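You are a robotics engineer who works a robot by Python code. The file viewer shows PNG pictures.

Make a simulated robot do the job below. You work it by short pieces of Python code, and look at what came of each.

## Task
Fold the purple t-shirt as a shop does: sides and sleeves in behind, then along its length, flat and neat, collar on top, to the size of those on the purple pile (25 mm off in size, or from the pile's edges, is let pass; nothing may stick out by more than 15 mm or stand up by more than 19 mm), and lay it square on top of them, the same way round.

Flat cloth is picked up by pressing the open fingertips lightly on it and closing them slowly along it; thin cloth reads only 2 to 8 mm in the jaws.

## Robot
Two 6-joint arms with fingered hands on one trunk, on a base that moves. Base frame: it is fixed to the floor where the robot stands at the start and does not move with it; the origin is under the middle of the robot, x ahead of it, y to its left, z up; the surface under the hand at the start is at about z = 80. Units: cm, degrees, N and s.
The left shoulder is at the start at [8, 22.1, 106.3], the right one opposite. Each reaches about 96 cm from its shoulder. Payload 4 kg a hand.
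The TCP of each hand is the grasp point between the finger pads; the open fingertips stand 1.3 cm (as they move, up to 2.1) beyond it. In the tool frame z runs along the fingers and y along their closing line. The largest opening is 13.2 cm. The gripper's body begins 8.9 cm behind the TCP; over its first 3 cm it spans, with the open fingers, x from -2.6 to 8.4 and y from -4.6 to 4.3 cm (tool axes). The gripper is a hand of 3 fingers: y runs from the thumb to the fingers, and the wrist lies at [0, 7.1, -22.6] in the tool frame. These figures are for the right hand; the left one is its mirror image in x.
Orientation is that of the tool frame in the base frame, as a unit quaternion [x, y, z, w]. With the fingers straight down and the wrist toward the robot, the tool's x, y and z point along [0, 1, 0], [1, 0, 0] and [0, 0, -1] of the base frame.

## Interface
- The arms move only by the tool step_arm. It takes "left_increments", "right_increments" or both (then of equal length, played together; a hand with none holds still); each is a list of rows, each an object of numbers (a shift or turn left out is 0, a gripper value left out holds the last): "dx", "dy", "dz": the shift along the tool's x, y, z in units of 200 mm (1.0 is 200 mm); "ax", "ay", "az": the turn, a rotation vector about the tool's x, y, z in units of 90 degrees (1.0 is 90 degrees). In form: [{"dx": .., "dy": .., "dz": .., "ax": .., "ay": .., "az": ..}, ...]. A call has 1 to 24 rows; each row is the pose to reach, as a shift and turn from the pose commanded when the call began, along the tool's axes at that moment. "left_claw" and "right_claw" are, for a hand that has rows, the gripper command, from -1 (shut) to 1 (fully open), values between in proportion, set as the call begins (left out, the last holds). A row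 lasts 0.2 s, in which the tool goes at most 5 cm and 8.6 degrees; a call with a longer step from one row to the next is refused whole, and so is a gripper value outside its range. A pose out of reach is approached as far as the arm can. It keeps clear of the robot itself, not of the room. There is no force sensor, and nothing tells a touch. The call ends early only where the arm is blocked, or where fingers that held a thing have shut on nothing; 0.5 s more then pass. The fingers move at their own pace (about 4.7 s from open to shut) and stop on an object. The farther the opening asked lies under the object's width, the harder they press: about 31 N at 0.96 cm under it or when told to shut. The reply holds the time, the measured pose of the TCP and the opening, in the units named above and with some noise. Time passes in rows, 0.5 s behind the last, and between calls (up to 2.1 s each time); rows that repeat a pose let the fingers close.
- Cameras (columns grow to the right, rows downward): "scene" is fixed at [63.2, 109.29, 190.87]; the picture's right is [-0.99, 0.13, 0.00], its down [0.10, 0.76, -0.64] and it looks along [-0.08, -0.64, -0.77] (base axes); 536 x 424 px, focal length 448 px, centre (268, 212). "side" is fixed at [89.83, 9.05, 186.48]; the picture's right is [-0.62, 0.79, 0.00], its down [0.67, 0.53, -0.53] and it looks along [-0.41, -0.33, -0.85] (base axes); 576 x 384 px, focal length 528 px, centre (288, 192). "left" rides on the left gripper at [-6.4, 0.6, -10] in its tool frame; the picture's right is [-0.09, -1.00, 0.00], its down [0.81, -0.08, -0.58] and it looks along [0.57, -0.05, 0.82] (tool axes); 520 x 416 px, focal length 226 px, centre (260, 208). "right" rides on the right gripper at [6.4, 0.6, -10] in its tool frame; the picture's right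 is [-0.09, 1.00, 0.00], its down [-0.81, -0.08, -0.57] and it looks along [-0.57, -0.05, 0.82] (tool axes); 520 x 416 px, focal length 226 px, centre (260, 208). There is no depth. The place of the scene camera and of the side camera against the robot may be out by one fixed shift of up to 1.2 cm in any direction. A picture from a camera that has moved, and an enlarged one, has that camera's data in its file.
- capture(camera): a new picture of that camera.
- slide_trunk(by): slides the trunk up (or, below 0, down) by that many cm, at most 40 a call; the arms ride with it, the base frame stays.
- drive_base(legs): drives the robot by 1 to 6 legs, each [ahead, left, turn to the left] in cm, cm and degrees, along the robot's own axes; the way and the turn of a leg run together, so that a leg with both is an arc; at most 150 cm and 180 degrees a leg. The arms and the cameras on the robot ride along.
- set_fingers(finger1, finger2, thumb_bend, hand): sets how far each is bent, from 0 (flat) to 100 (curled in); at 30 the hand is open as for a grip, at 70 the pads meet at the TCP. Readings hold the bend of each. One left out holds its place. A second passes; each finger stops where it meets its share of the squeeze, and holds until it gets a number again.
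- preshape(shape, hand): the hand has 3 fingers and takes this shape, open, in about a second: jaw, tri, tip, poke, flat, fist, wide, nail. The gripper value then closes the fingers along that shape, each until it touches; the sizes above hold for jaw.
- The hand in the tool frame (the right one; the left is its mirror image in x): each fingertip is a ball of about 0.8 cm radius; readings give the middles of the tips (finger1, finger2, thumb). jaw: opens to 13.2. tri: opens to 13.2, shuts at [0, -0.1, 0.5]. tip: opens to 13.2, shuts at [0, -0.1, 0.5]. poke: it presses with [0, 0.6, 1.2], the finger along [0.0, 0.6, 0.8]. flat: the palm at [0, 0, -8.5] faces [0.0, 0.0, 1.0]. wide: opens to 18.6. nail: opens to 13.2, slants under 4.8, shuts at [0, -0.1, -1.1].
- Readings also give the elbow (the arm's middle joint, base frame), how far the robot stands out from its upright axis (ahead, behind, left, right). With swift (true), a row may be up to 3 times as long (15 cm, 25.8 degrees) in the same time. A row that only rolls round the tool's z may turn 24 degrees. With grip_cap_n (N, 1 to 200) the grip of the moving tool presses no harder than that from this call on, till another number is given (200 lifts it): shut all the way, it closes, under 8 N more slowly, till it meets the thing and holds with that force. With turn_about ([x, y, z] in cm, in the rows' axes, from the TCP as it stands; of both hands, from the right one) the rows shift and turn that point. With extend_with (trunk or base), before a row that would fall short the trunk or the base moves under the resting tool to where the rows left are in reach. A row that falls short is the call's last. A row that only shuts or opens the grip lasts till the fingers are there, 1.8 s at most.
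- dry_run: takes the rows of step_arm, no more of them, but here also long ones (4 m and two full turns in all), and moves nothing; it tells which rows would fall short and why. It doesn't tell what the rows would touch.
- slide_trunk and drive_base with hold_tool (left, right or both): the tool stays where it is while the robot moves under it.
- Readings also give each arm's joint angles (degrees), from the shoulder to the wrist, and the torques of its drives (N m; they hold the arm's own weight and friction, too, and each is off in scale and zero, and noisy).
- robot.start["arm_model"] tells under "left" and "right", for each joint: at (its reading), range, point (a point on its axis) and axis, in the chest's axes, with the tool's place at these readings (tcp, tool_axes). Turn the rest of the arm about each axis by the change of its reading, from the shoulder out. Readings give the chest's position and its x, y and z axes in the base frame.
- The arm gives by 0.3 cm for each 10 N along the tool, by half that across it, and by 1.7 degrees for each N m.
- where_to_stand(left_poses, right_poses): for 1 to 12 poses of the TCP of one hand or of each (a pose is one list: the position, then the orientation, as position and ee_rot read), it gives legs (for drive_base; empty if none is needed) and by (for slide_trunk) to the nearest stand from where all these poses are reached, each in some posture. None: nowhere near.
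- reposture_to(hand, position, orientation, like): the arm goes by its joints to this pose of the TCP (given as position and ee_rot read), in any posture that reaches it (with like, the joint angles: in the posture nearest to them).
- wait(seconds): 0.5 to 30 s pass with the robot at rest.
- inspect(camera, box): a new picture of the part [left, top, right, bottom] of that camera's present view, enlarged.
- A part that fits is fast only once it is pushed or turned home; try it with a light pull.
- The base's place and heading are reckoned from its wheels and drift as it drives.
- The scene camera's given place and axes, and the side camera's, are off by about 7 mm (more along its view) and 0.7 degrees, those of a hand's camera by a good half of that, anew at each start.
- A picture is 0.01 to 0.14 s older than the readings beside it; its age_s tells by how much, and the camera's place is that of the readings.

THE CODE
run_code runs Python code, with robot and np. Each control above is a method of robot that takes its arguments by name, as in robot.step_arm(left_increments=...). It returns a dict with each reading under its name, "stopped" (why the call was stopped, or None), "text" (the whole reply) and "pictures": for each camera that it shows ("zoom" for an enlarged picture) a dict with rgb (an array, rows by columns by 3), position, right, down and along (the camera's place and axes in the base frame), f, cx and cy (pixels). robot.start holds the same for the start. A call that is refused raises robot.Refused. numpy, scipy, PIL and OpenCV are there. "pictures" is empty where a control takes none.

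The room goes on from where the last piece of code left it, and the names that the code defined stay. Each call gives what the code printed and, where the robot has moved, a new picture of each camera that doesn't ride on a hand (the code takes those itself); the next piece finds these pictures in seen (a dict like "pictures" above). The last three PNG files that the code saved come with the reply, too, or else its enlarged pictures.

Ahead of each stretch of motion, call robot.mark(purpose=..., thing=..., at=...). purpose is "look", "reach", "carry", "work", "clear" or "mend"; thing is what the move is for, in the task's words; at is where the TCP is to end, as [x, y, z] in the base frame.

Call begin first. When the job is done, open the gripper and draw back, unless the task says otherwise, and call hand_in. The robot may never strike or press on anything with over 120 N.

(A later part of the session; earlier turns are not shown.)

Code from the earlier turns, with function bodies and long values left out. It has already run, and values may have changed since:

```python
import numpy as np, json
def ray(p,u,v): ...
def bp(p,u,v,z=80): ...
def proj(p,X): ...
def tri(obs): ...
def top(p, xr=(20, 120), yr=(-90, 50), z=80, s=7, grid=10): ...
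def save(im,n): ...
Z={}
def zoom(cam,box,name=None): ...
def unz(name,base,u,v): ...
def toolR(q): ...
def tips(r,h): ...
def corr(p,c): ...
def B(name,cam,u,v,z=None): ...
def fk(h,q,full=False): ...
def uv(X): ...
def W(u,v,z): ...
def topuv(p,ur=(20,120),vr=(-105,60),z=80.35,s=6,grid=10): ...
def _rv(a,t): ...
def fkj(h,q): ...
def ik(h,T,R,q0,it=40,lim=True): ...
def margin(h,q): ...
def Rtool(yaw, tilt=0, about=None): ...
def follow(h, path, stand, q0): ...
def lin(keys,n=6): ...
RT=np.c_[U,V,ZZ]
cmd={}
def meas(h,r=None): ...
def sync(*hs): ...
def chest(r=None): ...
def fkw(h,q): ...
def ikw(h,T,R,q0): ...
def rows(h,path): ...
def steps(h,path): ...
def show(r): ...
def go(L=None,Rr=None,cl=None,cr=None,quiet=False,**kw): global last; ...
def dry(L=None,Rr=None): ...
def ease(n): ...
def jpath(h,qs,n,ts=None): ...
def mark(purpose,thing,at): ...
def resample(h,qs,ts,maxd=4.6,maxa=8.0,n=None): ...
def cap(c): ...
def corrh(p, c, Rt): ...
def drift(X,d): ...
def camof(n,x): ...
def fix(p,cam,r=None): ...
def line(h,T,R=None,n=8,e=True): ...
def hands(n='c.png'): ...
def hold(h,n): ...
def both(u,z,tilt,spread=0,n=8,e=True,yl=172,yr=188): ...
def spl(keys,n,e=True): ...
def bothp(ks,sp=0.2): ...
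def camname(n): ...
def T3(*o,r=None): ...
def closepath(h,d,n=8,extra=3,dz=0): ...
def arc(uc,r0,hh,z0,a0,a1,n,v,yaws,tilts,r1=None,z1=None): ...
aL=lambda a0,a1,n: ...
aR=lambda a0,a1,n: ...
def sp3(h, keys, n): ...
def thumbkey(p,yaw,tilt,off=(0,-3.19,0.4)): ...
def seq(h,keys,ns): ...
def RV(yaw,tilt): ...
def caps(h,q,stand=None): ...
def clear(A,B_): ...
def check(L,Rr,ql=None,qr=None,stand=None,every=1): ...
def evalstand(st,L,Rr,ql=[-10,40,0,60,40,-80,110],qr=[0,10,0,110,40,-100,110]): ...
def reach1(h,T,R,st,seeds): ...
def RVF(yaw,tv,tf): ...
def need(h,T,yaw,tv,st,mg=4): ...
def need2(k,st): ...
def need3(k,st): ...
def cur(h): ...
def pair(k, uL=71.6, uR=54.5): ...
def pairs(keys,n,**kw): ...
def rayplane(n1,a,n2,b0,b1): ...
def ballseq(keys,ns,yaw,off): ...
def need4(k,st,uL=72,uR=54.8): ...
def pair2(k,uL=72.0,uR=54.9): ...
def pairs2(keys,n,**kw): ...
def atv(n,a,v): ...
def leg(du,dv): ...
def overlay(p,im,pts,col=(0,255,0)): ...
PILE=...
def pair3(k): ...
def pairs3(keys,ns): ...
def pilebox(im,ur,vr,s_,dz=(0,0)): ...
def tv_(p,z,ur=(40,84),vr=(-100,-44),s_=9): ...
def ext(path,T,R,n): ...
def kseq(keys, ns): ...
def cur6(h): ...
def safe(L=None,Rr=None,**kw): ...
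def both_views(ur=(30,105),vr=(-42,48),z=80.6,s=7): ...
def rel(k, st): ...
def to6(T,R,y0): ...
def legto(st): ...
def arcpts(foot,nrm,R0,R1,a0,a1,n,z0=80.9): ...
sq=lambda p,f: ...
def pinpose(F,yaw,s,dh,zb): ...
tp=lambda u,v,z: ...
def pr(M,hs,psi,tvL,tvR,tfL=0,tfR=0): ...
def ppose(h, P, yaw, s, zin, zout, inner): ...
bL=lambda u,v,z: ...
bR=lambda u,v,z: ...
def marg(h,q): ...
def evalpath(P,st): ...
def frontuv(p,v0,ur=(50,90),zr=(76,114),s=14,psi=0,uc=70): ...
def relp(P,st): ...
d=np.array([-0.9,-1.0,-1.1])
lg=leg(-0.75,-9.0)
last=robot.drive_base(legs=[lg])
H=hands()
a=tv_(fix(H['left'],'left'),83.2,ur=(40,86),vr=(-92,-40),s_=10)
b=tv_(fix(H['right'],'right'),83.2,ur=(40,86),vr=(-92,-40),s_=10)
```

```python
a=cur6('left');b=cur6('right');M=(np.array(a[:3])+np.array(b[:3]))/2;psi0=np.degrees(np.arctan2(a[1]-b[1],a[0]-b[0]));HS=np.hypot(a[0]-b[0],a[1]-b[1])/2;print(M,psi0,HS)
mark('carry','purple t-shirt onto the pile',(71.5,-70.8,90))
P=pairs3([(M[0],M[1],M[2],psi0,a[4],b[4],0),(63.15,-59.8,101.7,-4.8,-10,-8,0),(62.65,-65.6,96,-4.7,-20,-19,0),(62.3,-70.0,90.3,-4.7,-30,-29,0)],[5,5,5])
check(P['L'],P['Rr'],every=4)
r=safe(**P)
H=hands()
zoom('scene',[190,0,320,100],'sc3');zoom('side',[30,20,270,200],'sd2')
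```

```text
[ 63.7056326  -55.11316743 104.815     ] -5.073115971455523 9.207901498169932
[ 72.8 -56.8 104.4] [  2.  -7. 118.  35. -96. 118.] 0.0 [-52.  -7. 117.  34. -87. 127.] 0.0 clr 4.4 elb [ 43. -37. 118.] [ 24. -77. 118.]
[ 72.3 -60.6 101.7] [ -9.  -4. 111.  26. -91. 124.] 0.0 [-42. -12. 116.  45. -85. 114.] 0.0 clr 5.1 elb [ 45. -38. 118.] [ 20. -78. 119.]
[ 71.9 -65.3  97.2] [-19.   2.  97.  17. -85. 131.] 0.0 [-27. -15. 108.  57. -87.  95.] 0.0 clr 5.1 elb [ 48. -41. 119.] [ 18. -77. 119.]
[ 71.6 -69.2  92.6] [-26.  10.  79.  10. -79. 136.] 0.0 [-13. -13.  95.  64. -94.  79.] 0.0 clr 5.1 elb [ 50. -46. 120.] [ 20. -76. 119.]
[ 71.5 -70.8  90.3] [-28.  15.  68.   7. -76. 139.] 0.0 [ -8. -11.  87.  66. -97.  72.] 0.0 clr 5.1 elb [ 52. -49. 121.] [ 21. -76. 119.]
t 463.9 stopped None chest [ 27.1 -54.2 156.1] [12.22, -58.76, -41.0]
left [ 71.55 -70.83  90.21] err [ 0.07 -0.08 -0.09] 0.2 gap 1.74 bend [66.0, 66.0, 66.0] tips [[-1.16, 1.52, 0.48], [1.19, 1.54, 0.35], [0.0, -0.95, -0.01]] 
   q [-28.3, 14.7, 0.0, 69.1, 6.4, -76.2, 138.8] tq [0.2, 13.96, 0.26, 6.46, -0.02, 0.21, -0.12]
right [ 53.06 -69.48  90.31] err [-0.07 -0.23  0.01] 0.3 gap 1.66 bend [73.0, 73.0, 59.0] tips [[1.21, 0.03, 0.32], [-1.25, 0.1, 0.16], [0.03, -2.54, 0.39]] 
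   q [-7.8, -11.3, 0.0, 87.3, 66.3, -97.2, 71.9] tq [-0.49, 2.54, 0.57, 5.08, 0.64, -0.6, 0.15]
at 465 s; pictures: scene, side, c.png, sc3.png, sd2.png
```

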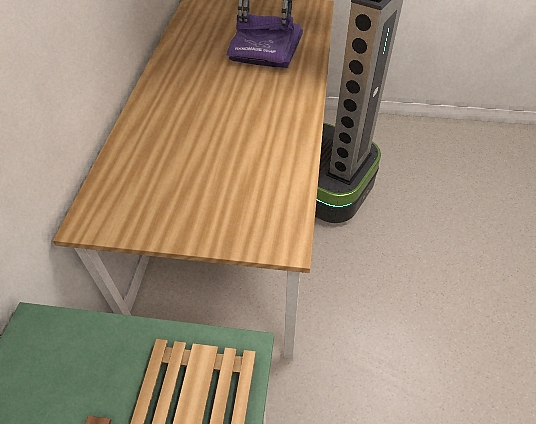

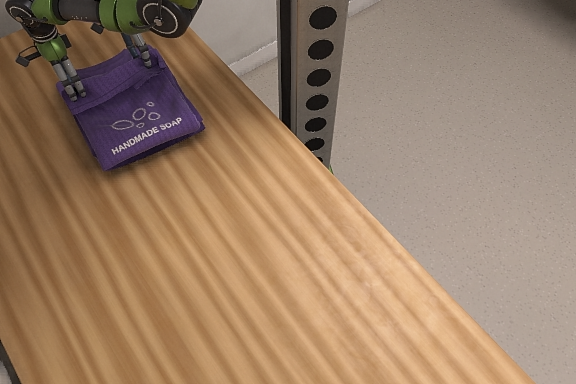

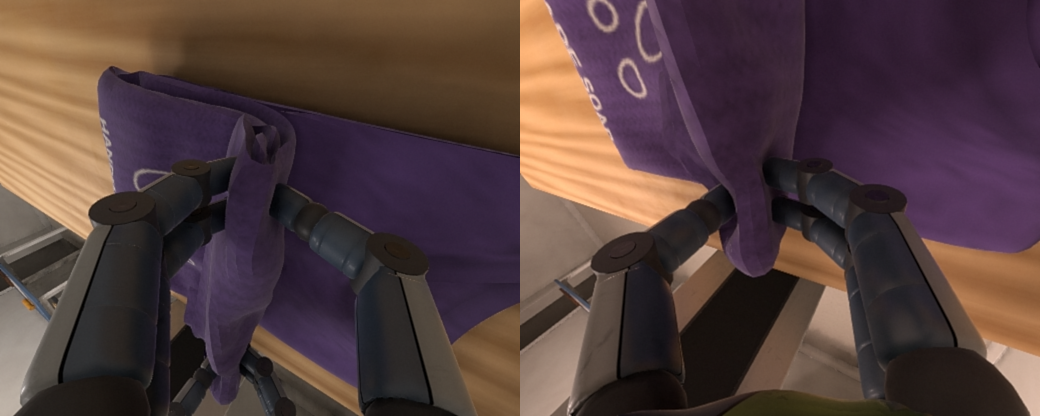

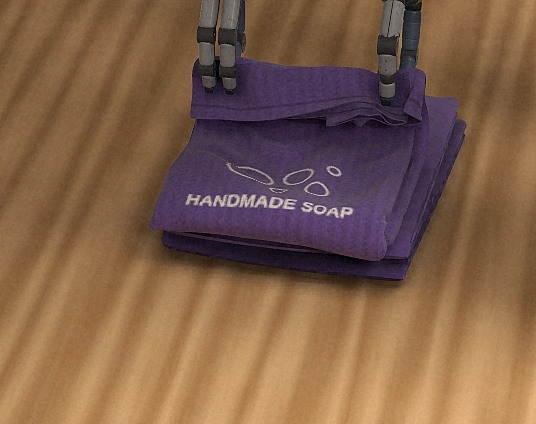

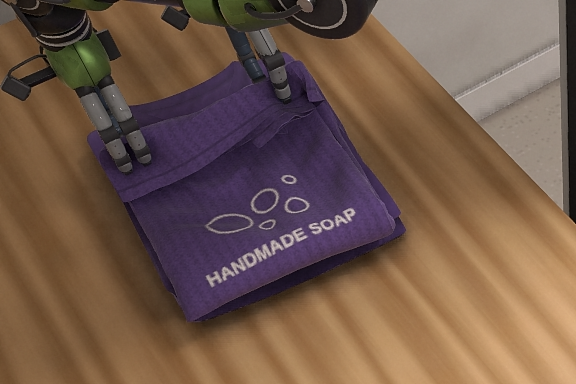

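```python
print('far',T3(('sc3',151,225),('sd2',190,320)),'near',T3(('sc3',380,260),('sd2',393,237)))
print('H',T3(('sc3',187,200),('sd2',208,281)),'P',T3(('sc3',350,212),('sd2',352,214)))
print('big circ',T3(('sc3',250,174),('sd2',229,223)),'small',T3(('sc3',334,171),('sd2',289,179)))
print('tail far',T3(('sc3',191,118),('sd2',123,202)),'tail near',T3(('sc3',421,122),('sd2',323,101)))
a=tv_(fix(H['left'],'left'),84.5,ur=(40,86),vr=(-92,-40),s_=10);b=tv_(fix(H['right'],'right'),84.5,ur=(40,86),vr=(-92,-40),s_=10)
save(np.hstack([a,b]),'t.png')
zoom('left',[80,50,330,250],'l1');zoom('side',[90,30,190,110],'sd3')
```

```text
far (array([ 77.15, -49.62,  85.06]), array([0.04, 0.04])) near (array([ 52.77, -46.63,  84.38]), array([0.32, 0.32]))
H (array([ 73.41, -51.35,  87.21]), array([0.03, 0.03])) P (array([ 56.06, -49.2 ,  88.21]), array([0.12, 0.12]))
big circ (array([ 67.69, -57.3 ,  87.1 ]), array([0.03, 0.03])) small (array([ 58.92, -59.06,  86.99]), array([0.01, 0.01]))
tail far (array([ 75.89, -67.14,  87.49]), array([0.07, 0.07])) tail near (array([ 50.31, -64.77,  89.88]), array([0.08, 0.08]))
at 468 s; pictures: t.png, l1.png, sd3.png
```

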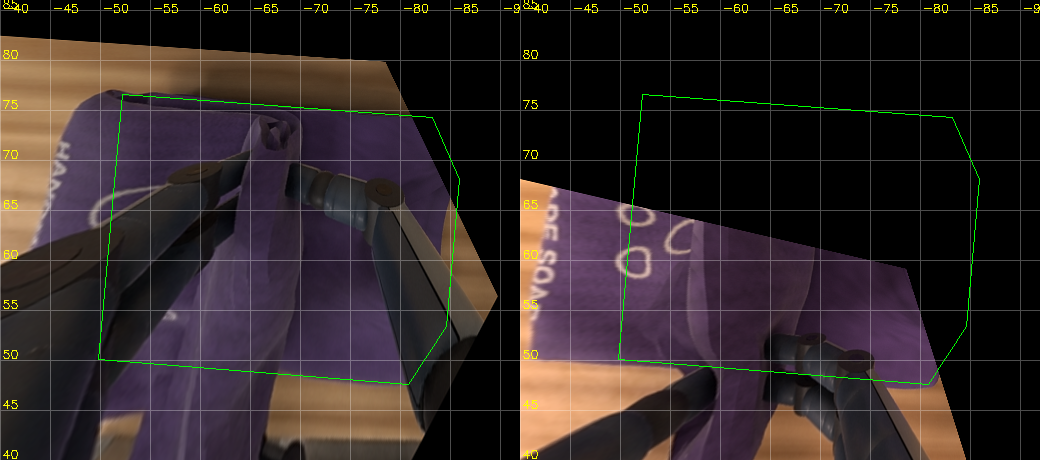

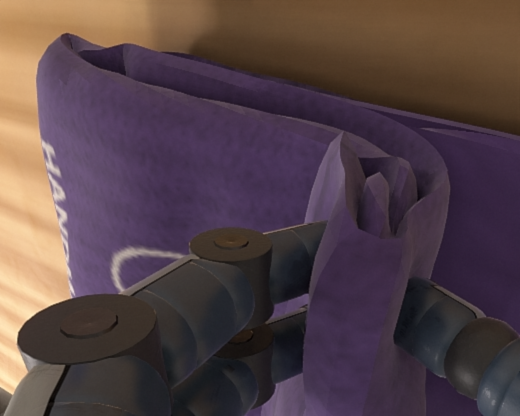

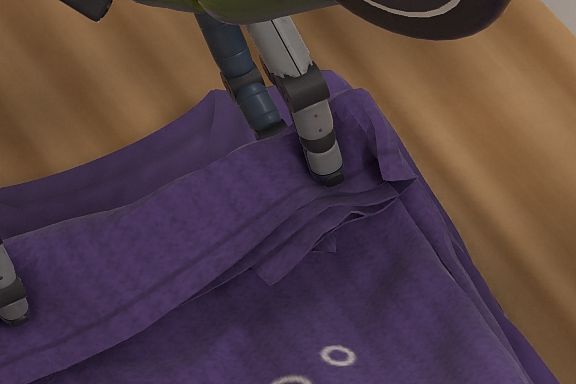

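```python
mark('carry','purple t-shirt onto the pile',(70.3,-73.1,89))
P=pairs3([(62.3,-70.0,90.3,-4.7,-30,-29,0),(61.6,-71.2,89.7,-4.2,-31,-30,0),(61.1,-72.5,89.0,-3.7,-32,-31,0)],[3,3])
check(P['L'],P['Rr'],every=5)
r=safe(**P)
H=hands()
zoom('scene',[190,0,320,100],'sc3');zoom('side',[30,20,270,200],'sd2')
```

```text
[ 71.2 -71.1  90.1] [-29.  15.  68.   6. -76. 139.] 0.0 [ -7. -11.  86.  66. -98.  71.] 0.0 clr 5.1 elb [ 52. -49. 121.] [ 21. -76. 119.]
[ 70.3 -73.1  89. ] [-31.  19.  60.   5. -73. 143.] 0.0 [  -2.   -9.   82.   65. -103.   66.] 0.0 clr 5.1 elb [ 52. -51. 122.] [ 22. -76. 118.]
t 470.2 stopped None chest [ 27.2 -54.2 156.1] [12.22, -58.76, -41.0]
left [ 70.37 -73.19  88.9 ] err [ 0.08 -0.1  -0.1 ] 0.2 gap 1.74 bend [66.0, 66.0, 66.0] tips [[-1.16, 1.52, 0.48], [1.19, 1.54, 0.35], [0.0, -0.95, -0.01]] 
   q [-31.6, 18.9, 0.0, 60.6, 4.8, -72.8, 143.0] tq [0.49, 15.49, 0.36, 6.31, -0.07, 0.13, -0.03]
right [ 51.87 -72.02  89.  ] err [-0.04 -0.12  0.  ] 0.4 gap 1.66 bend [73.0, 73.0, 59.0] tips [[1.21, 0.03, 0.32], [-1.25, 0.1, 0.16], [0.03, -2.54, 0.39]] 
   q [-1.4, -9.9, 0.0, 82.7, 64.9, -103.0, 66.3] tq [-0.46, 2.4, 0.09, 4.43, 0.63, -0.68, 0.28]
at 471 s; pictures: scene, side, c.png, sc3.png, sd2.png
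```

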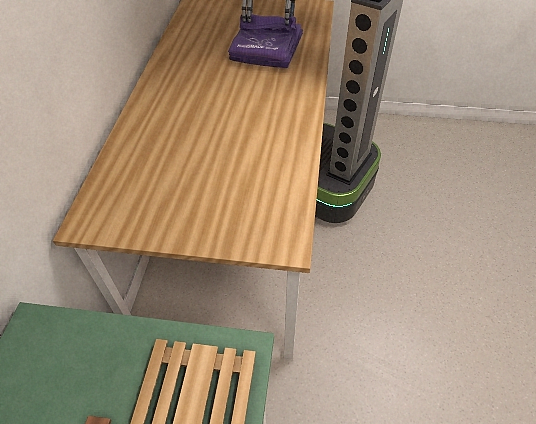

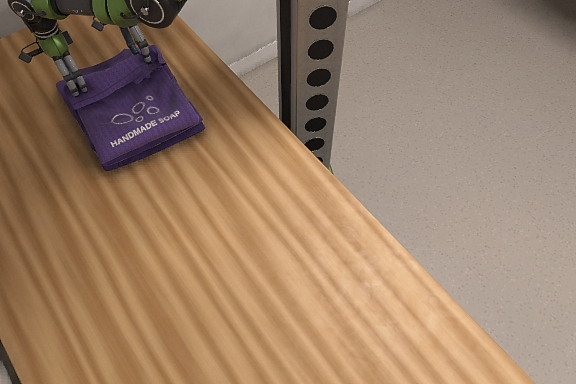

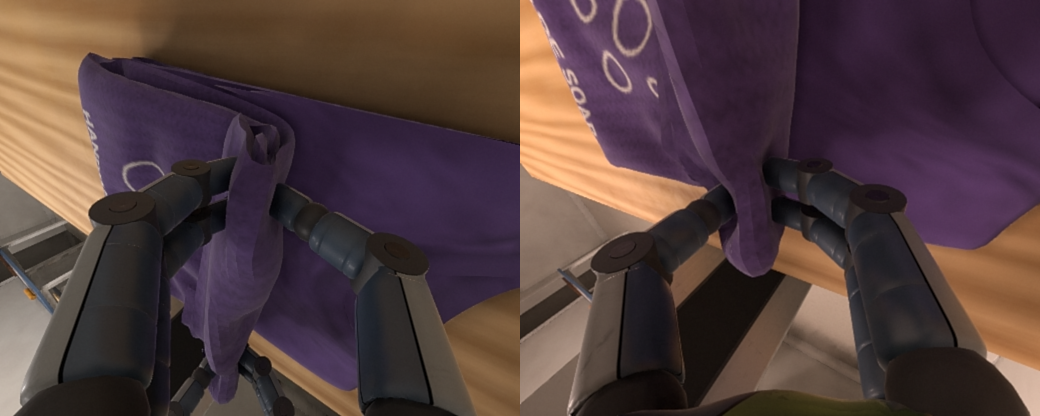

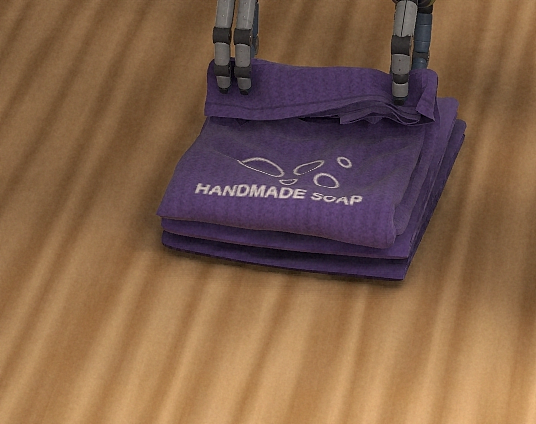

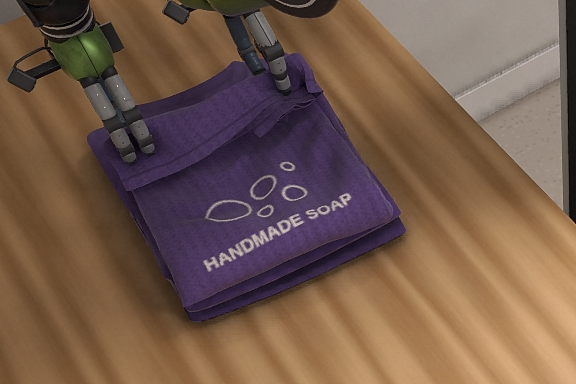

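```python
print('far',T3(('sc3',157,213),('sd2',184,306)),'near',T3(('sc3',391,247),('sd2',396,218)))
print('H',T3(('sc3',197,189),('sd2',206,266)),'P',T3(('sc3',359,200),('sd2',347,200)))
print('big circ',T3(('sc3',260,166),('sd2',228,210)),'small',T3(('sc3',344,162),('sd2',287,167)))
print('tail far',T3(('sc3',205,115),('sd2',127,190)),'tail near',T3(('sc3',434,121),('sd2',323,91)))
zoom('scene',[222,5,312,75],'sc4');zoom('side',[45,35,225,175],'sd3');zoom('right',[30,0,330,240],'r1')
```

```text
far (array([ 76.84, -51.47,  85.36]), array([0.04, 0.04])) near (array([ 51.56, -47.75,  85.47]), array([0.05, 0.05]))
H (array([ 72.65, -53.11,  87.48]), array([0.02, 0.02])) P (array([ 55.43, -51.26,  88.33]), array([0.18, 0.18]))
big circ (array([ 66.88, -59.09,  87.06]), array([0.04, 0.04])) small (array([ 58.13, -60.89,  86.98]), array([0.08, 0.08]))
tail far (array([ 74.69, -69.12,  86.86]), array([0.04, 0.04])) tail near (array([ 49.09, -67.3 ,  88.72]), array([0.04, 0.04]))
at 474 s; pictures: sc4.png, sd3.png, r1.png
```

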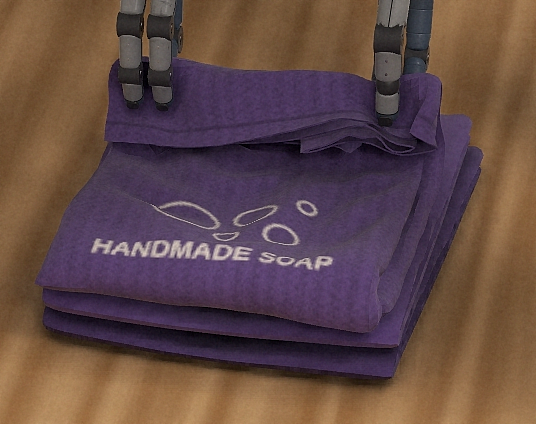

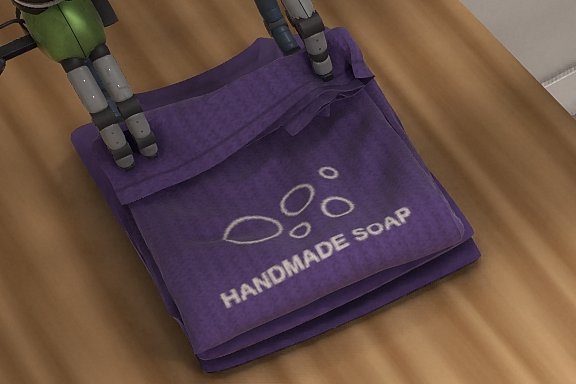

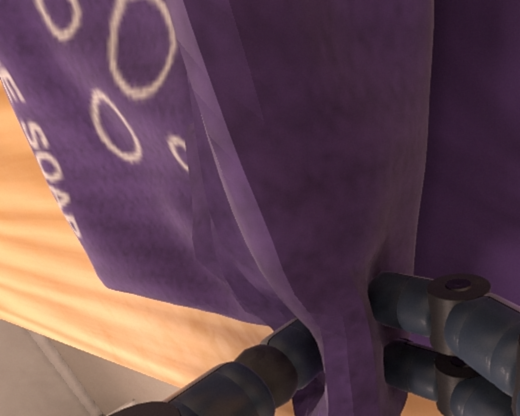

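```python
K0=(61.1,-72.5,89.0,-3.7,-32,-31,0)
P=pairs3([K0,(61.1,-72.9,89.2,-3.7,-32,-31,0),(61.0,-74.0,90.0,-4,-27,-26,0),(61.0,-74.0,91.3,-4.7,3,3,0)],[2,2,5])
P2=pairs3([(61.0,-74.0,91.3,-4.7,3,3,0),(61,-74,88.5,-4.7,12,12,0),(60.4,-82,88,-4.7,12,12,0),(59.7,-92,87.5,-4.7,12,12,0)],[2,3,4])
check(P['L']+P2['L'],P['Rr']+P2['Rr'])
r=robot.dry_run(left_increments=rows('left',P['L']+P2['L']),right_increments=rows('right',P['Rr']+P2['Rr']));print(r['text'])
```

```text
[ 70.3 -73.2  89.1] [-31.  19.  60.   5. -73. 143.] 0.0 [  -2.   -9.   82.   65. -103.   66.] 0.0 clr 5.1 elb [ 52. -51. 122.] [ 22. -76. 118.]
[ 70.3 -73.5  89.2] [-32.  20.  60.   5. -73. 143.] 0.0 [  -1.   -9.   82.   65. -104.   66.] 0.0 clr 5.1 elb [ 52. -52. 122.] [ 22. -76. 118.]
[ 70.2 -74.1  89.6] [-32.  19.  61.   6. -73. 143.] 0.0 [  -1.  -10.   84.   63. -104.   67.] 0.0 clr 5.1 elb [ 52. -51. 122.] [ 22. -76. 119.]
[ 70.2 -74.6  90. ] [-31.  17.  65.   8. -72. 142.] 0.0 [  -2.  -11.   88.   61. -103.   69.] 0.0 clr 5.1 elb [ 52. -50. 122.] [ 21. -76. 119.]
[ 70.2 -74.7  90.3] [-30.  15.  69.  11. -71. 140.] 0.0 [  -4.  -12.   92.   59. -101.   72.] 0.0 clr 5.1 elb [ 51. -49. 121.] [ 20. -76. 119.]
[ 70.2 -74.7  90.6] [-28.  12.  74.  15. -70. 137.] 0.0 [ -7. -14.  95.  55. -98.  75.] 0.0 clr 5.1 elb [ 51. -47. 120.] [ 19. -76. 119.]
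[ 70.2 -74.7  90.9] [-26.   9.  78.  20. -67. 134.] 0.0 [-11. -15.  99.  50. -95.  79.] 0.0 clr 5.1 elb [ 50. -46. 120.] [ 18. -76. 119.]
[ 70.2 -74.7  91.1] [-24.   6.  82.  27. -64. 129.] 0.0 [-16. -16. 102.  44. -91.  84.] 0.0 clr 5.1 elb [ 49. -44. 119.] [ 18. -76. 119.]
[ 70.2 -74.8  91.3] [-20.   2.  85.  36. -61. 122.] 0.0 [-23. -16. 105.  37. -88.  90.] 0.0 clr 5.1 elb [ 48. -42. 119.] [ 17. -77. 119.]
[ 70.2 -74.8  89.5] [-18.   1.  82.  45. -56. 113.] 0.0 [-28. -16. 102.  31. -83.  94.] 0.0 clr 5.1 elb [ 47. -41. 119.] [ 18. -78. 119.]
[ 70.2 -74.8  88.5] [-17.   1.  80.  50. -54. 107.] 0.0 [-31. -15. 100.  28. -81.  95.] 0.0 clr 5.1 elb [ 47. -41. 119.] [ 18. -78. 119.]
[ 70.1 -76.3  88.3] [-18.   2.  77.  50. -52. 108.] 0.0 [-27. -16. 100.  28. -82.  92.] 0.0 clr 5.1 elb [ 48. -42. 119.] [ 18. -78. 119.]
[ 69.8 -79.5  88.1] [-22.   6.  73.  49. -49. 110.] 0.0 [-20. -16. 100.  28. -85.  86.] 0.0 clr 5.1 elb [ 49. -44. 119.] [ 18. -77. 119.]
[ 69.6 -82.8  88. ] [-25.  10.  67.  49. -46. 111.] 0.0 [-14. -15.  99.  28. -88.  80.] 0.0 clr 5.1 elb [ 50. -46. 120.] [ 18. -76. 119.]
[ 69.4 -85.3  87.9] [-27.  13.  62.  49. -43. 112.] 0.0 [ -8. -14.  98.  27. -91.  76.] 0.0 clr 5.1 elb [ 51. -48. 121.] [ 19. -76. 119.]
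[ 69.2 -87.8  87.7] [-29.  17.  57.  50. -41. 112.] 0.0 [ -4. -13.  97.  26. -93.  71.] 0.0 clr 5.1 elb [ 52. -50. 121.] [ 20. -76. 119.]
[ 69.  -90.3  87.6] [-31.  22.  50.  51. -38. 110.] 0.0 [  1. -12.  96.  26. -95.  67.] 0.0 clr 5.1 elb [ 53. -52. 123.] [ 21. -76. 119.]
[ 68.9 -92.8  87.5] [-33.  26.  42.  54. -35. 108.] 0.0 [  5. -10.  94.  25. -97.  63.] 0.0 clr 5.1 elb [ 54. -55. 124.] [ 22. -76. 119.]
every row is in reach
left fingertips at the last pose, as now bent (base frame): [[44.7, -106.2, 86.6], [42.5, -105.4, 86.6], [42.8, -108.1, 87.6]]
right fingertips at the last pose, as now bent (base frame): [[26.8, -101.6, 87.1], [24.5, -100.9, 87.3], [26.5, -98.9, 86.6]]
at 475 s; pictures: scene, side
```

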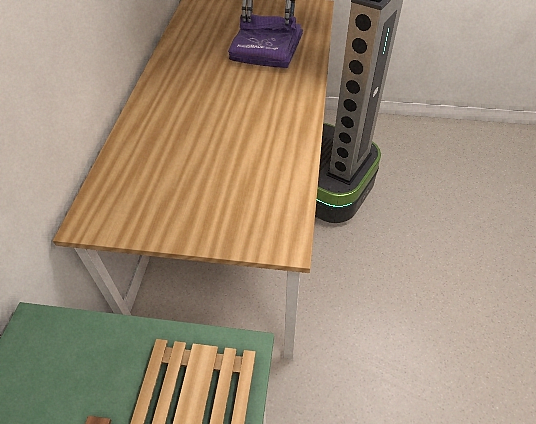

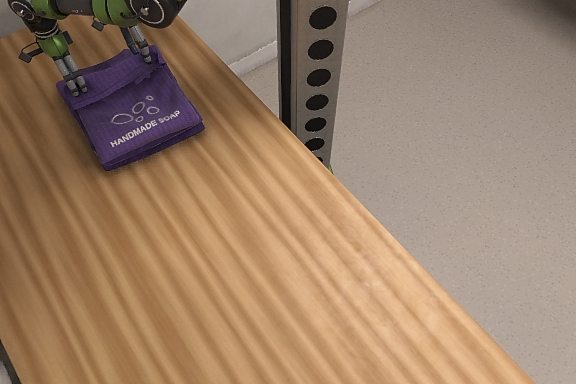

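```python
mark('clear','purple t-shirt',(70.2,-74.8,91.3))
r=safe(**P,cl=1,cr=1)
H=hands()
zoom('scene',[222,5,312,75],'sc4');zoom('side',[45,35,225,175],'sd3')
```

```text
t 477.0 stopped None chest [ 27.1 -54.1 156.1] [12.22, -58.76, -41.0]
left [ 70.31 -74.85  91.24] err [ 0.14 -0.09 -0.06] 0.2 gap 13.13 bend [30.0, 30.0, 31.0] tips [[-1.21, 7.42, 0.58], [1.18, 7.39, 0.43], [-0.03, -7.61, 0.4]] 
   q [-20.6, 2.7, 0.0, 84.7, 35.2, -60.6, 122.0] tq [0.68, 10.12, -0.22, 6.87, 0.44, 0.43, 0.01]
right [ 51.89 -73.3   91.26] err [ 0.07 -0.06 -0.04] 0.2 gap 13.16 bend [30.0, 30.0, 30.0] tips [[1.23, 7.48, 0.46], [-1.26, 7.42, 0.57], [-0.04, -7.51, 0.46]] 
   q [-22.5, -16.5, 0.0, 104.6, 37.1, -88.0, 89.4] tq [0.92, 1.87, -0.7, 5.49, 0.43, -0.13, 0.13]
at 477 s; pictures: scene, side, c.png, sc4.png, sd3.png
```

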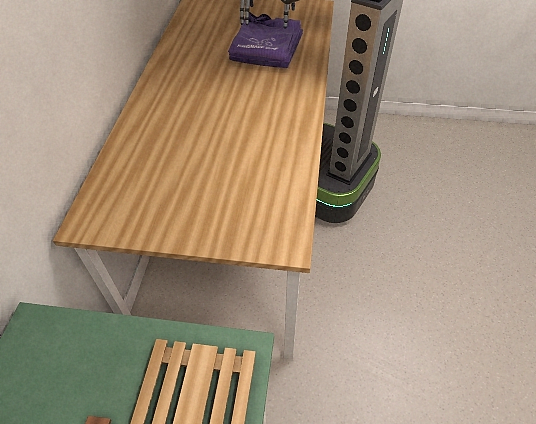

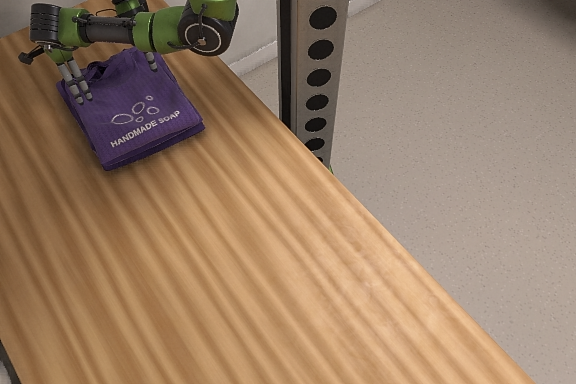

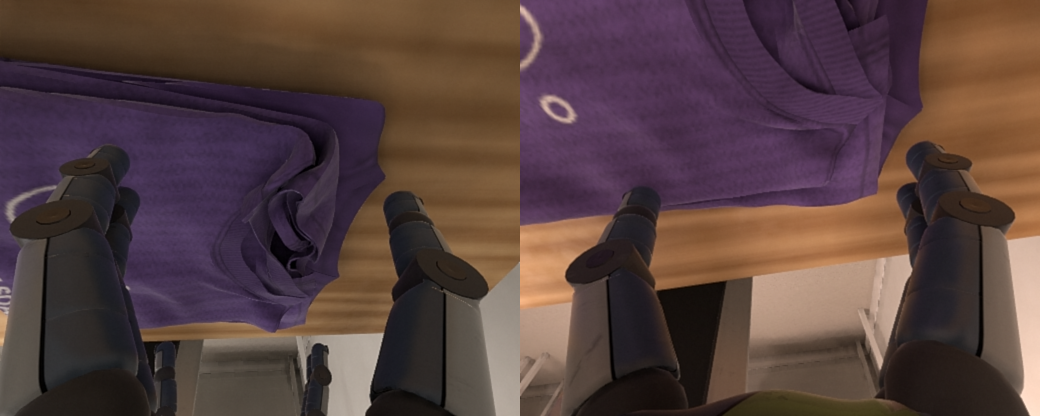

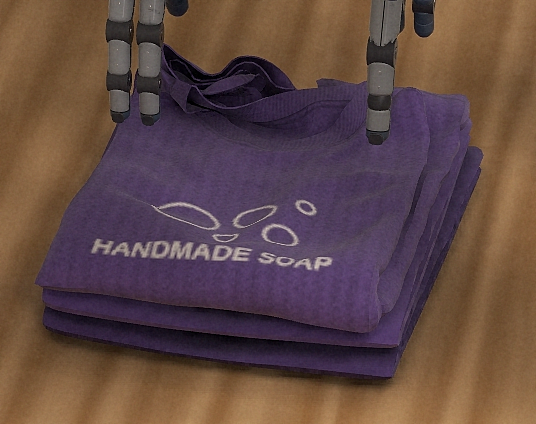

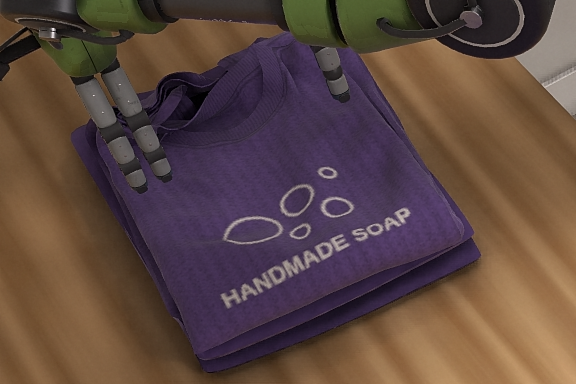

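```python
zoom('left',[200,80,400,340],'l1');zoom('right',[160,0,420,220],'r1')
a=tv_(fix(H['left'],'left'),85,ur=(42,82),vr=(-92,-52),s_=13);b=tv_(fix(H['right'],'right'),85,ur=(42,82),vr=(-92,-52),s_=13)
save(np.hstack([a,b]),'t.png')
```

```text
at 477 s; pictures: l1.png, r1.png, t.png
```

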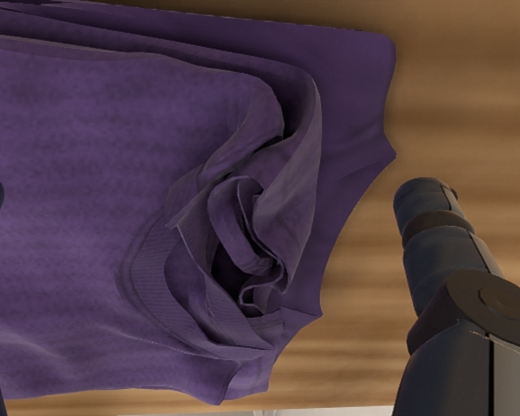

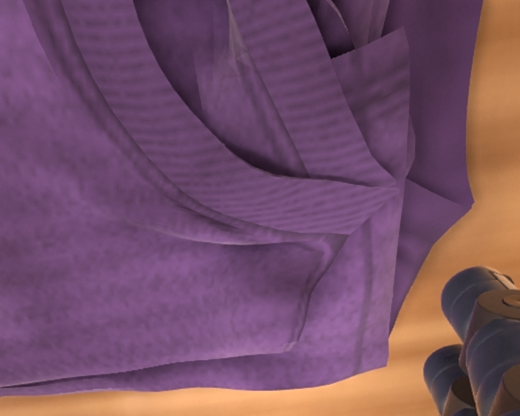

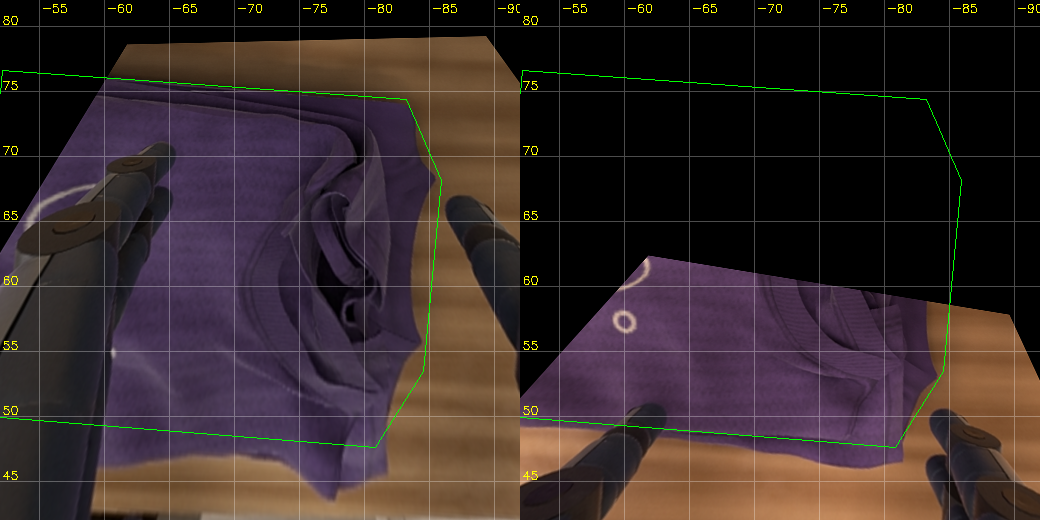

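```python
OFFL=(0,7.4,0.5);OFFR=(0,-7.5,0.43)
bl=cmd['left'][0]+cmd['left'][1]@np.array(OFFL);br=cmd['right'][0]+cmd['right'][1]@np.array(OFFR);print(bl,br)
Lp=ballseq([(*bl,3),(69.9,-71,87.5,10),(69.3,-76,87.2,10),(68.9,-81.0,87.0,10)],[4,4,5],85.3,OFFL)
Rp=ballseq([(*br,3),(52.0,-69,88.6,10),(51.6,-73,88.2,10),(51.3,-76.0,88.0,10)],[4,4,5],265.3,OFFR)
check(Lp,Rp,every=4)
mark('work','purple t-shirt, stroke the far shoulder flat',Lp[-1][0])
r=safe(L=Lp,Rr=Rp)
H=hands()
zoom('scene',[222,5,312,75],'sc4');zoom('side',[45,35,225,175],'sd3')
```

```text
[ 70.78030871 -67.41555238  90.41339916] [ 52.43491374 -65.8034106   90.47806963]
[ 69.9 -75.5  90.6] [-21.   2.  83.  39. -58. 119.] 0.0 [-23. -17. 105.  34. -87.  90.] 0.0 clr 5.0 elb [ 47. -42. 119.] [ 17. -77. 119.]
[ 69.1 -79.3  89.2] [-24.   5.  76.  44. -50. 115.] 0.0 [-20. -17. 104.  30. -88.  87.] 0.0 clr 4.7 elb [ 48. -43. 119.] [ 17. -77. 119.]
[ 68.6 -84.3  88.9] [-28.  11.  68.  43. -45. 118.] 0.0 [-12. -16. 103.  30. -91.  80.] 0.0 clr 4.6 elb [ 50. -47. 120.] [ 17. -76. 119.]
[ 68.3 -88.2  88.8] [-31.  17.  60.  43. -42. 119.] 0.0 [ -7. -16. 102.  29. -93.  75.] 0.0 clr 4.7 elb [ 51. -50. 121.] [ 18. -75. 119.]
t 480.5 stopped None chest [ 27.1 -54.2 156.1] [12.22, -58.76, -41.0]
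left [ 68.34 -88.21  88.66] err [ 0.05 -0.03 -0.11] 0.5 gap 13.13 bend [30.0, 30.0, 31.0] tips [[-1.21, 7.42, 0.58], [1.18, 7.39, 0.43], [-0.03, -7.61, 0.4]] 
   q [-31.6, 16.5, 0.0, 60.5, 42.2, -41.6, 119.4] tq [0.47, 14.79, 0.15, 6.88, 0.45, 0.42, 0.01]
right [ 50.69 -83.36  89.65] err [ 0.01 -0.08 -0.07] 0.3 gap 13.16 bend [30.0, 30.0, 30.0] tips [[1.23, 7.48, 0.46], [-1.26, 7.42, 0.57], [-0.04, -7.51, 0.46]] 
   q [-7.0, -16.2, 0.0, 102.7, 29.4, -93.3, 74.8] tq [1.07, 1.44, 0.26, 5.78, 0.2, -0.23, 0.15]
at 481 s; pictures: scene, side, c.png, sc4.png, sd3.png
```

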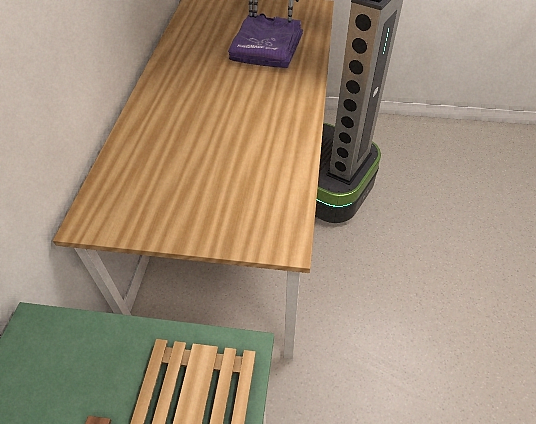

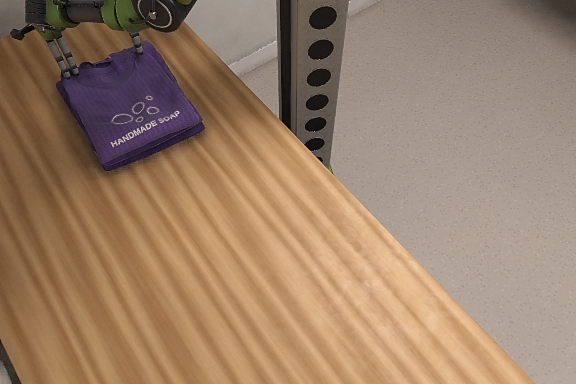

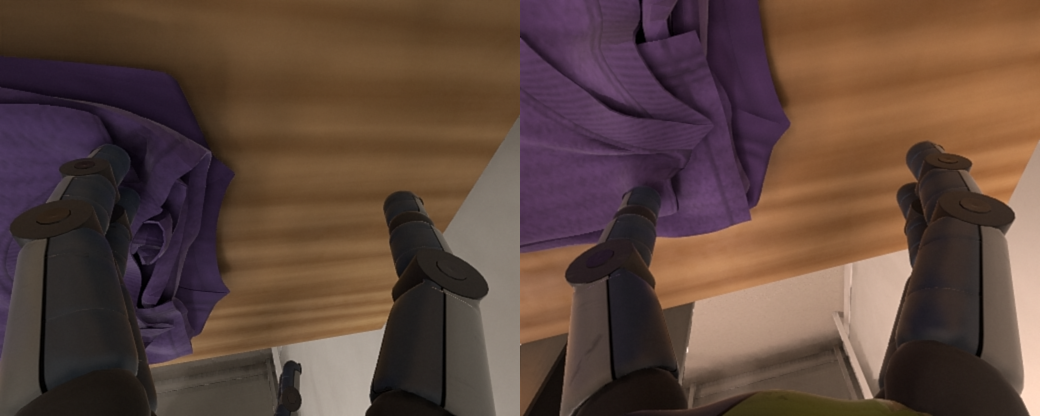

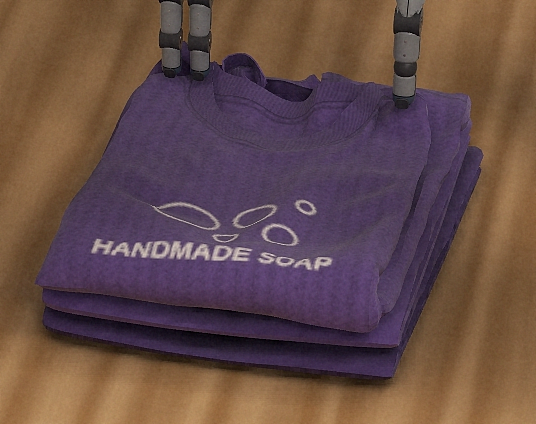

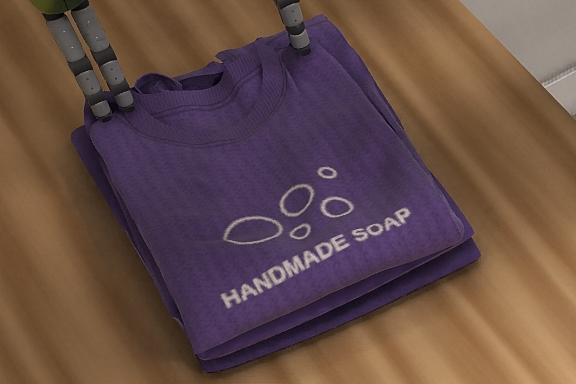

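```python
zoom('left',[60,80,260,260],'l1');zoom('left',[90,190,260,370],'l2');zoom('right',[60,0,300,240],'r1')
```

```text
at 481 s; pictures: l1.png, l2.png, r1.png
```

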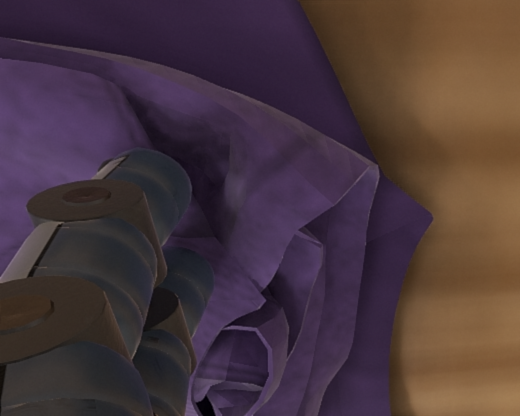

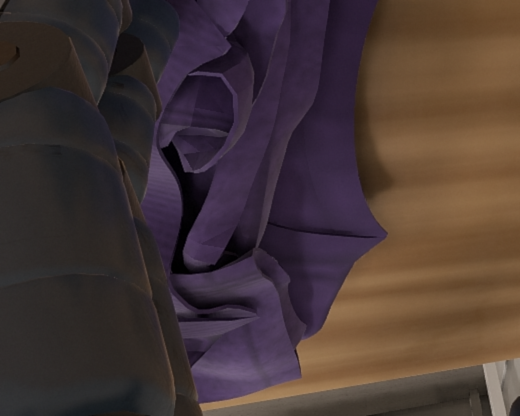

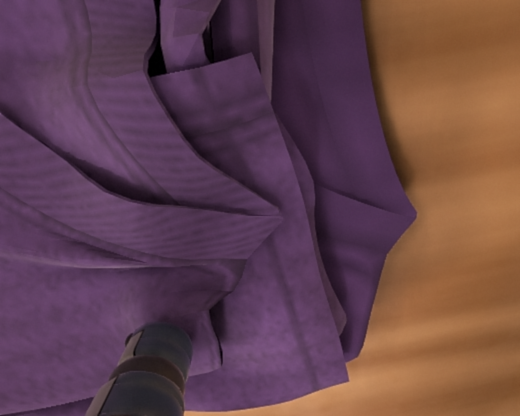

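```python
zoom('scene',[240,8,310,42],'sc5');zoom('side',[50,38,160,100],'sd4')
a=tv_(fix(H['left'],'left'),85,ur=(42,82),vr=(-92,-52),s_=13);b=tv_(fix(H['right'],'right'),85,ur=(42,82),vr=(-92,-52),s_=13)
save(np.hstack([a,b]),'t.png')
```

```text
at 481 s; pictures: sc5.png, sd4.png, t.png
```

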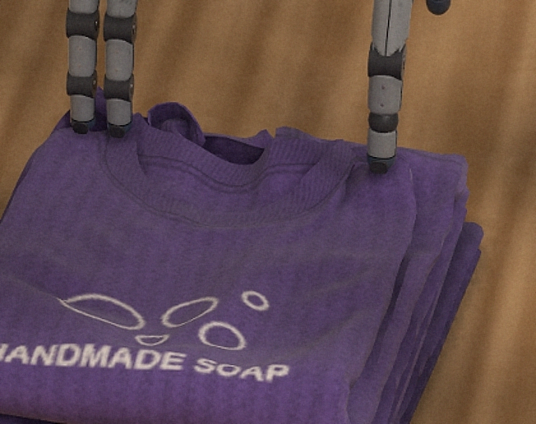

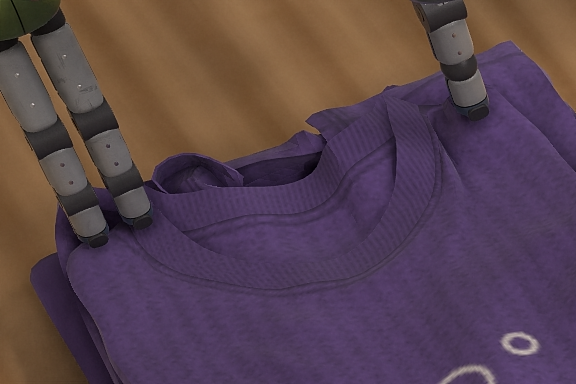

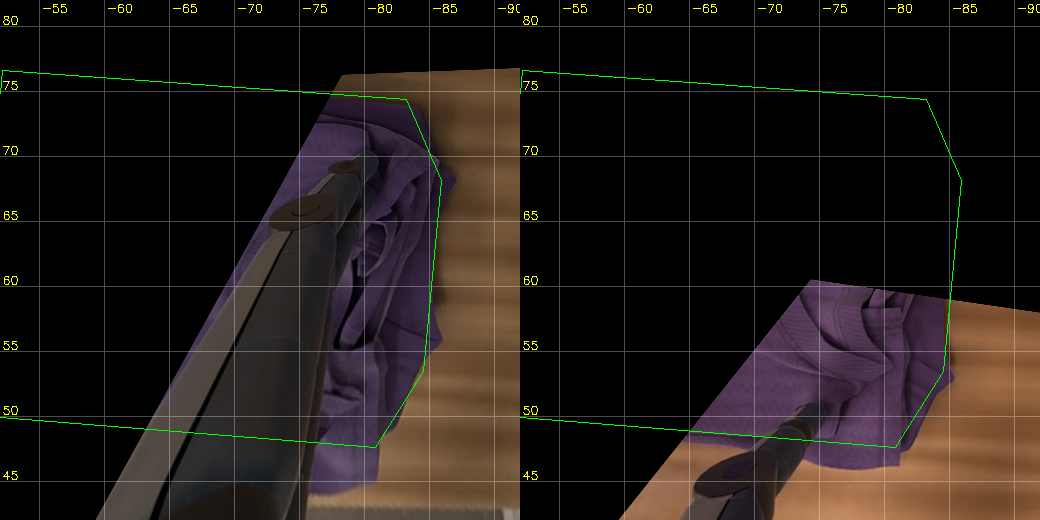

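```python
print('loop top',T3(('sc5',172,104),('sd4',187,154)), T3(('sc5',172,104),('sd4',187,154),('l2',225,72)))
print('loop right',T3(('sc5',203,133),('sd4',242,178)))
print('near flap corner',T3(('sc5',276,129),('sd4',307,121)),T3(('sc5',276,129),('sd4',307,121),('r1',252,54)))
print('near tip',T3(('sc5',347,143),('sd4',388,92)),T3(('sc5',347,143),('sd4',388,92),('r1',280,214)))
print('near hem corner',T3(('sc5',466,158),('sd4',512,42),('r1',348,381)),T3(('sc5',466,158),('sd4',512,42)))
print('collar front low',T3(('sc5',218,221),('sd4',300,290)))
print('collar back mid',T3(('sc5',240,166),('sd4',290,183)))
print('ball L',cmd['left'][0]+cmd['left'][1]@np.array([-1.2,7.4,0.5]),cmd['left'][0]+cmd['left'][1]@np.array([1.2,7.4,0.5]),T3(('sc5',83,126),('sd4',97,237)),T3(('sc5',118,129),('sd4',139,218)))
print('ball R',cmd['right'][0]+cmd['right'][1]@np.array(OFFR),T3(('sc5',379,164),('sd4',477,108)))
for a in [(378,170),(262,292),(322,245),(100,75)]:
    o,d=ray(fix(Z['l1'],'left'),*a);o=RT.T@o;d=RT.T@d
    print(a,[np.round(o+d*(z-o[2])/d[2],1) for z in (84,85,86,87,88)])
```

```text
loop top (array([ 65.64, -80.32,  88.52]), array([0.09, 0.09])) (array([ 65.83, -82.29,  87.04]), array([0.4 , 0.59, 0.45]))
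loop right (array([ 63.74, -78.73,  87.39]), array([0.2, 0.2]))
near flap corner (array([ 59.36, -80.53,  87.09]), array([0.05, 0.05])) (array([ 58.95, -81.38,  86.45]), array([0.53, 0.29, 0.73]))
near tip (array([ 54.94, -80.52,  86.48]), array([0.01, 0.01])) (array([ 54.69, -80.73,  86.39]), array([0.26, 0.22, 0.47]))
near hem corner (array([ 47.43, -81.06,  85.77]), array([0.2 , 0.38, 0.57])) (array([ 47.68, -80.83,  85.72]), array([0.1, 0.1]))
collar front low (array([ 63.2 , -75.9 ,  82.64]), array([1.11, 1.11]))
collar back mid (array([ 61.52, -79.34,  85.14]), array([0.15, 0.15]))
ball L [ 70.09596486 -81.09683241  87.01707417] [ 67.70403514 -80.90316759  86.98292583] (array([ 71.26, -79.75,  86.96]), array([0.09, 0.09])) (array([ 69.06, -79.68,  86.95]), array([0.07, 0.07]))
ball R [ 51.3 -76.   88. ] (array([ 52.43, -74.87,  88.25]), array([0.02, 0.02]))
(378, 170) [array([ 69.3, -85.7,  84. ]), array([ 69.6, -85.7,  85. ]), array([ 70. , -85.8,  86. ]), array([ 70.4, -85.8,  87. ]), array([ 70.8, -85.9,  88. ])]
(262, 292) [array([ 65.5, -81.7,  84. ]), array([ 66.1, -82. ,  85. ]), array([ 66.8, -82.3,  86. ]), array([ 67.4, -82.7,  87. ]), array([ 68., -83.,  88.])]
(322, 245) [array([ 67. , -83.8,  84. ]), array([ 67.5, -83.9,  85. ]), array([ 68.1, -84.1,  86. ]), array([ 68.6, -84.3,  87. ]), array([ 69.1, -84.5,  88. ])]
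(100, 75) [array([ 71.9, -79.5,  84. ]), array([ 72.1, -80. ,  85. ]), array([ 72.3, -80.4,  86. ]), array([ 72.5, -80.9,  87. ]), array([ 72.7, -81.4,  88. ])]
at 481 s; pictures: none, as the robot has not moved
```

```python
PILEr=np.array(PILE)+np.array([-0.9,-0.6,0])
bl=cmd['left'][0]+cmd['left'][1]@np.array(OFFL)
Lp=ballseq([(*bl,10),(70.0,-82.7,86.0,10),(72.0,-84.0,85.5,10),(74.0,-84.8,85.5,10),(74.3,-84.8,88.5,10)],[3,3,3,2],85.3,OFFL)
check(Lp,hold('right',len(Lp)),every=3)
mark('work','purple t-shirt, stroke the far hem corner outward',Lp[-1][0])
r=safe(L=Lp)
H=hands()
zoom('scene',[240,8,310,42],'sc5');zoom('side',[50,38,160,100],'sd4')
```

```text
[ 68.6 -88.8  88.4] [-31.  18.  57.  44. -40. 117.] 0.0 [ -7. -16. 102.  29. -93.  76.] 0.0 clr 5.1 elb [ 52. -51. 122.] [ 18. -75. 119.]
[ 70.  -90.4  87.5] [-31.  23.  48.  48. -38. 112.] 0.0 [ -7. -16. 102.  29. -93.  76.] 0.0 clr 6.7 elb [ 54. -53. 123.] [ 18. -75. 119.]
[ 72.2 -91.5  87.3] [-30.  30.  37.  54. -36. 105.] 0.0 [ -7. -16. 102.  29. -93.  76.] 0.0 clr 9.0 elb [ 56. -56. 125.] [ 18. -75. 119.]
[ 73.6 -92.   88.2] [-29.  32.  35.  54. -37. 104.] 0.0 [ -7. -16. 102.  29. -93.  76.] 0.0 clr 10.6 elb [ 57. -57. 126.] [ 18. -75. 119.]
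[ 73.7 -92.   90.3] [-29.  29.  44.  48. -41. 111.] 0.0 [ -7. -16. 102.  29. -93.  76.] 0.0 clr 11.1 elb [ 56. -55. 125.] [ 18. -75. 119.]
t 484.0 stopped None chest [ 27.1 -54.2 156.1] [12.22, -58.76, -41.0]
left [ 73.66 -91.99  90.14] err [-0.03 -0.01 -0.13] 0.4 gap 13.13 bend [30.0, 30.0, 31.0] tips [[-1.21, 7.42, 0.58], [1.18, 7.39, 0.43], [-0.03, -7.61, 0.4]] 
   q [-28.9, 28.5, 0.0, 44.5, 46.9, -40.5, 112.3] tq [-0.36, 17.99, -0.46, 6.74, 0.33, 0.25, 0.08]
right [ 50.63 -83.36  89.68] err [-0.05 -0.07 -0.04] 0.3 gap 13.16 bend [30.0, 30.0, 30.0] tips [[1.23, 7.48, 0.46], [-1.26, 7.42, 0.57], [-0.04, -7.51, 0.46]] 
   q [-7.0, -16.3, 0.0, 102.8, 29.4, -93.3, 74.8] tq [0.82, 2.59, -0.29, 4.86, 0.29, -0.21, 0.13]
at 484 s; pictures: scene, side, c.png, sc5.png, sd4.png
```

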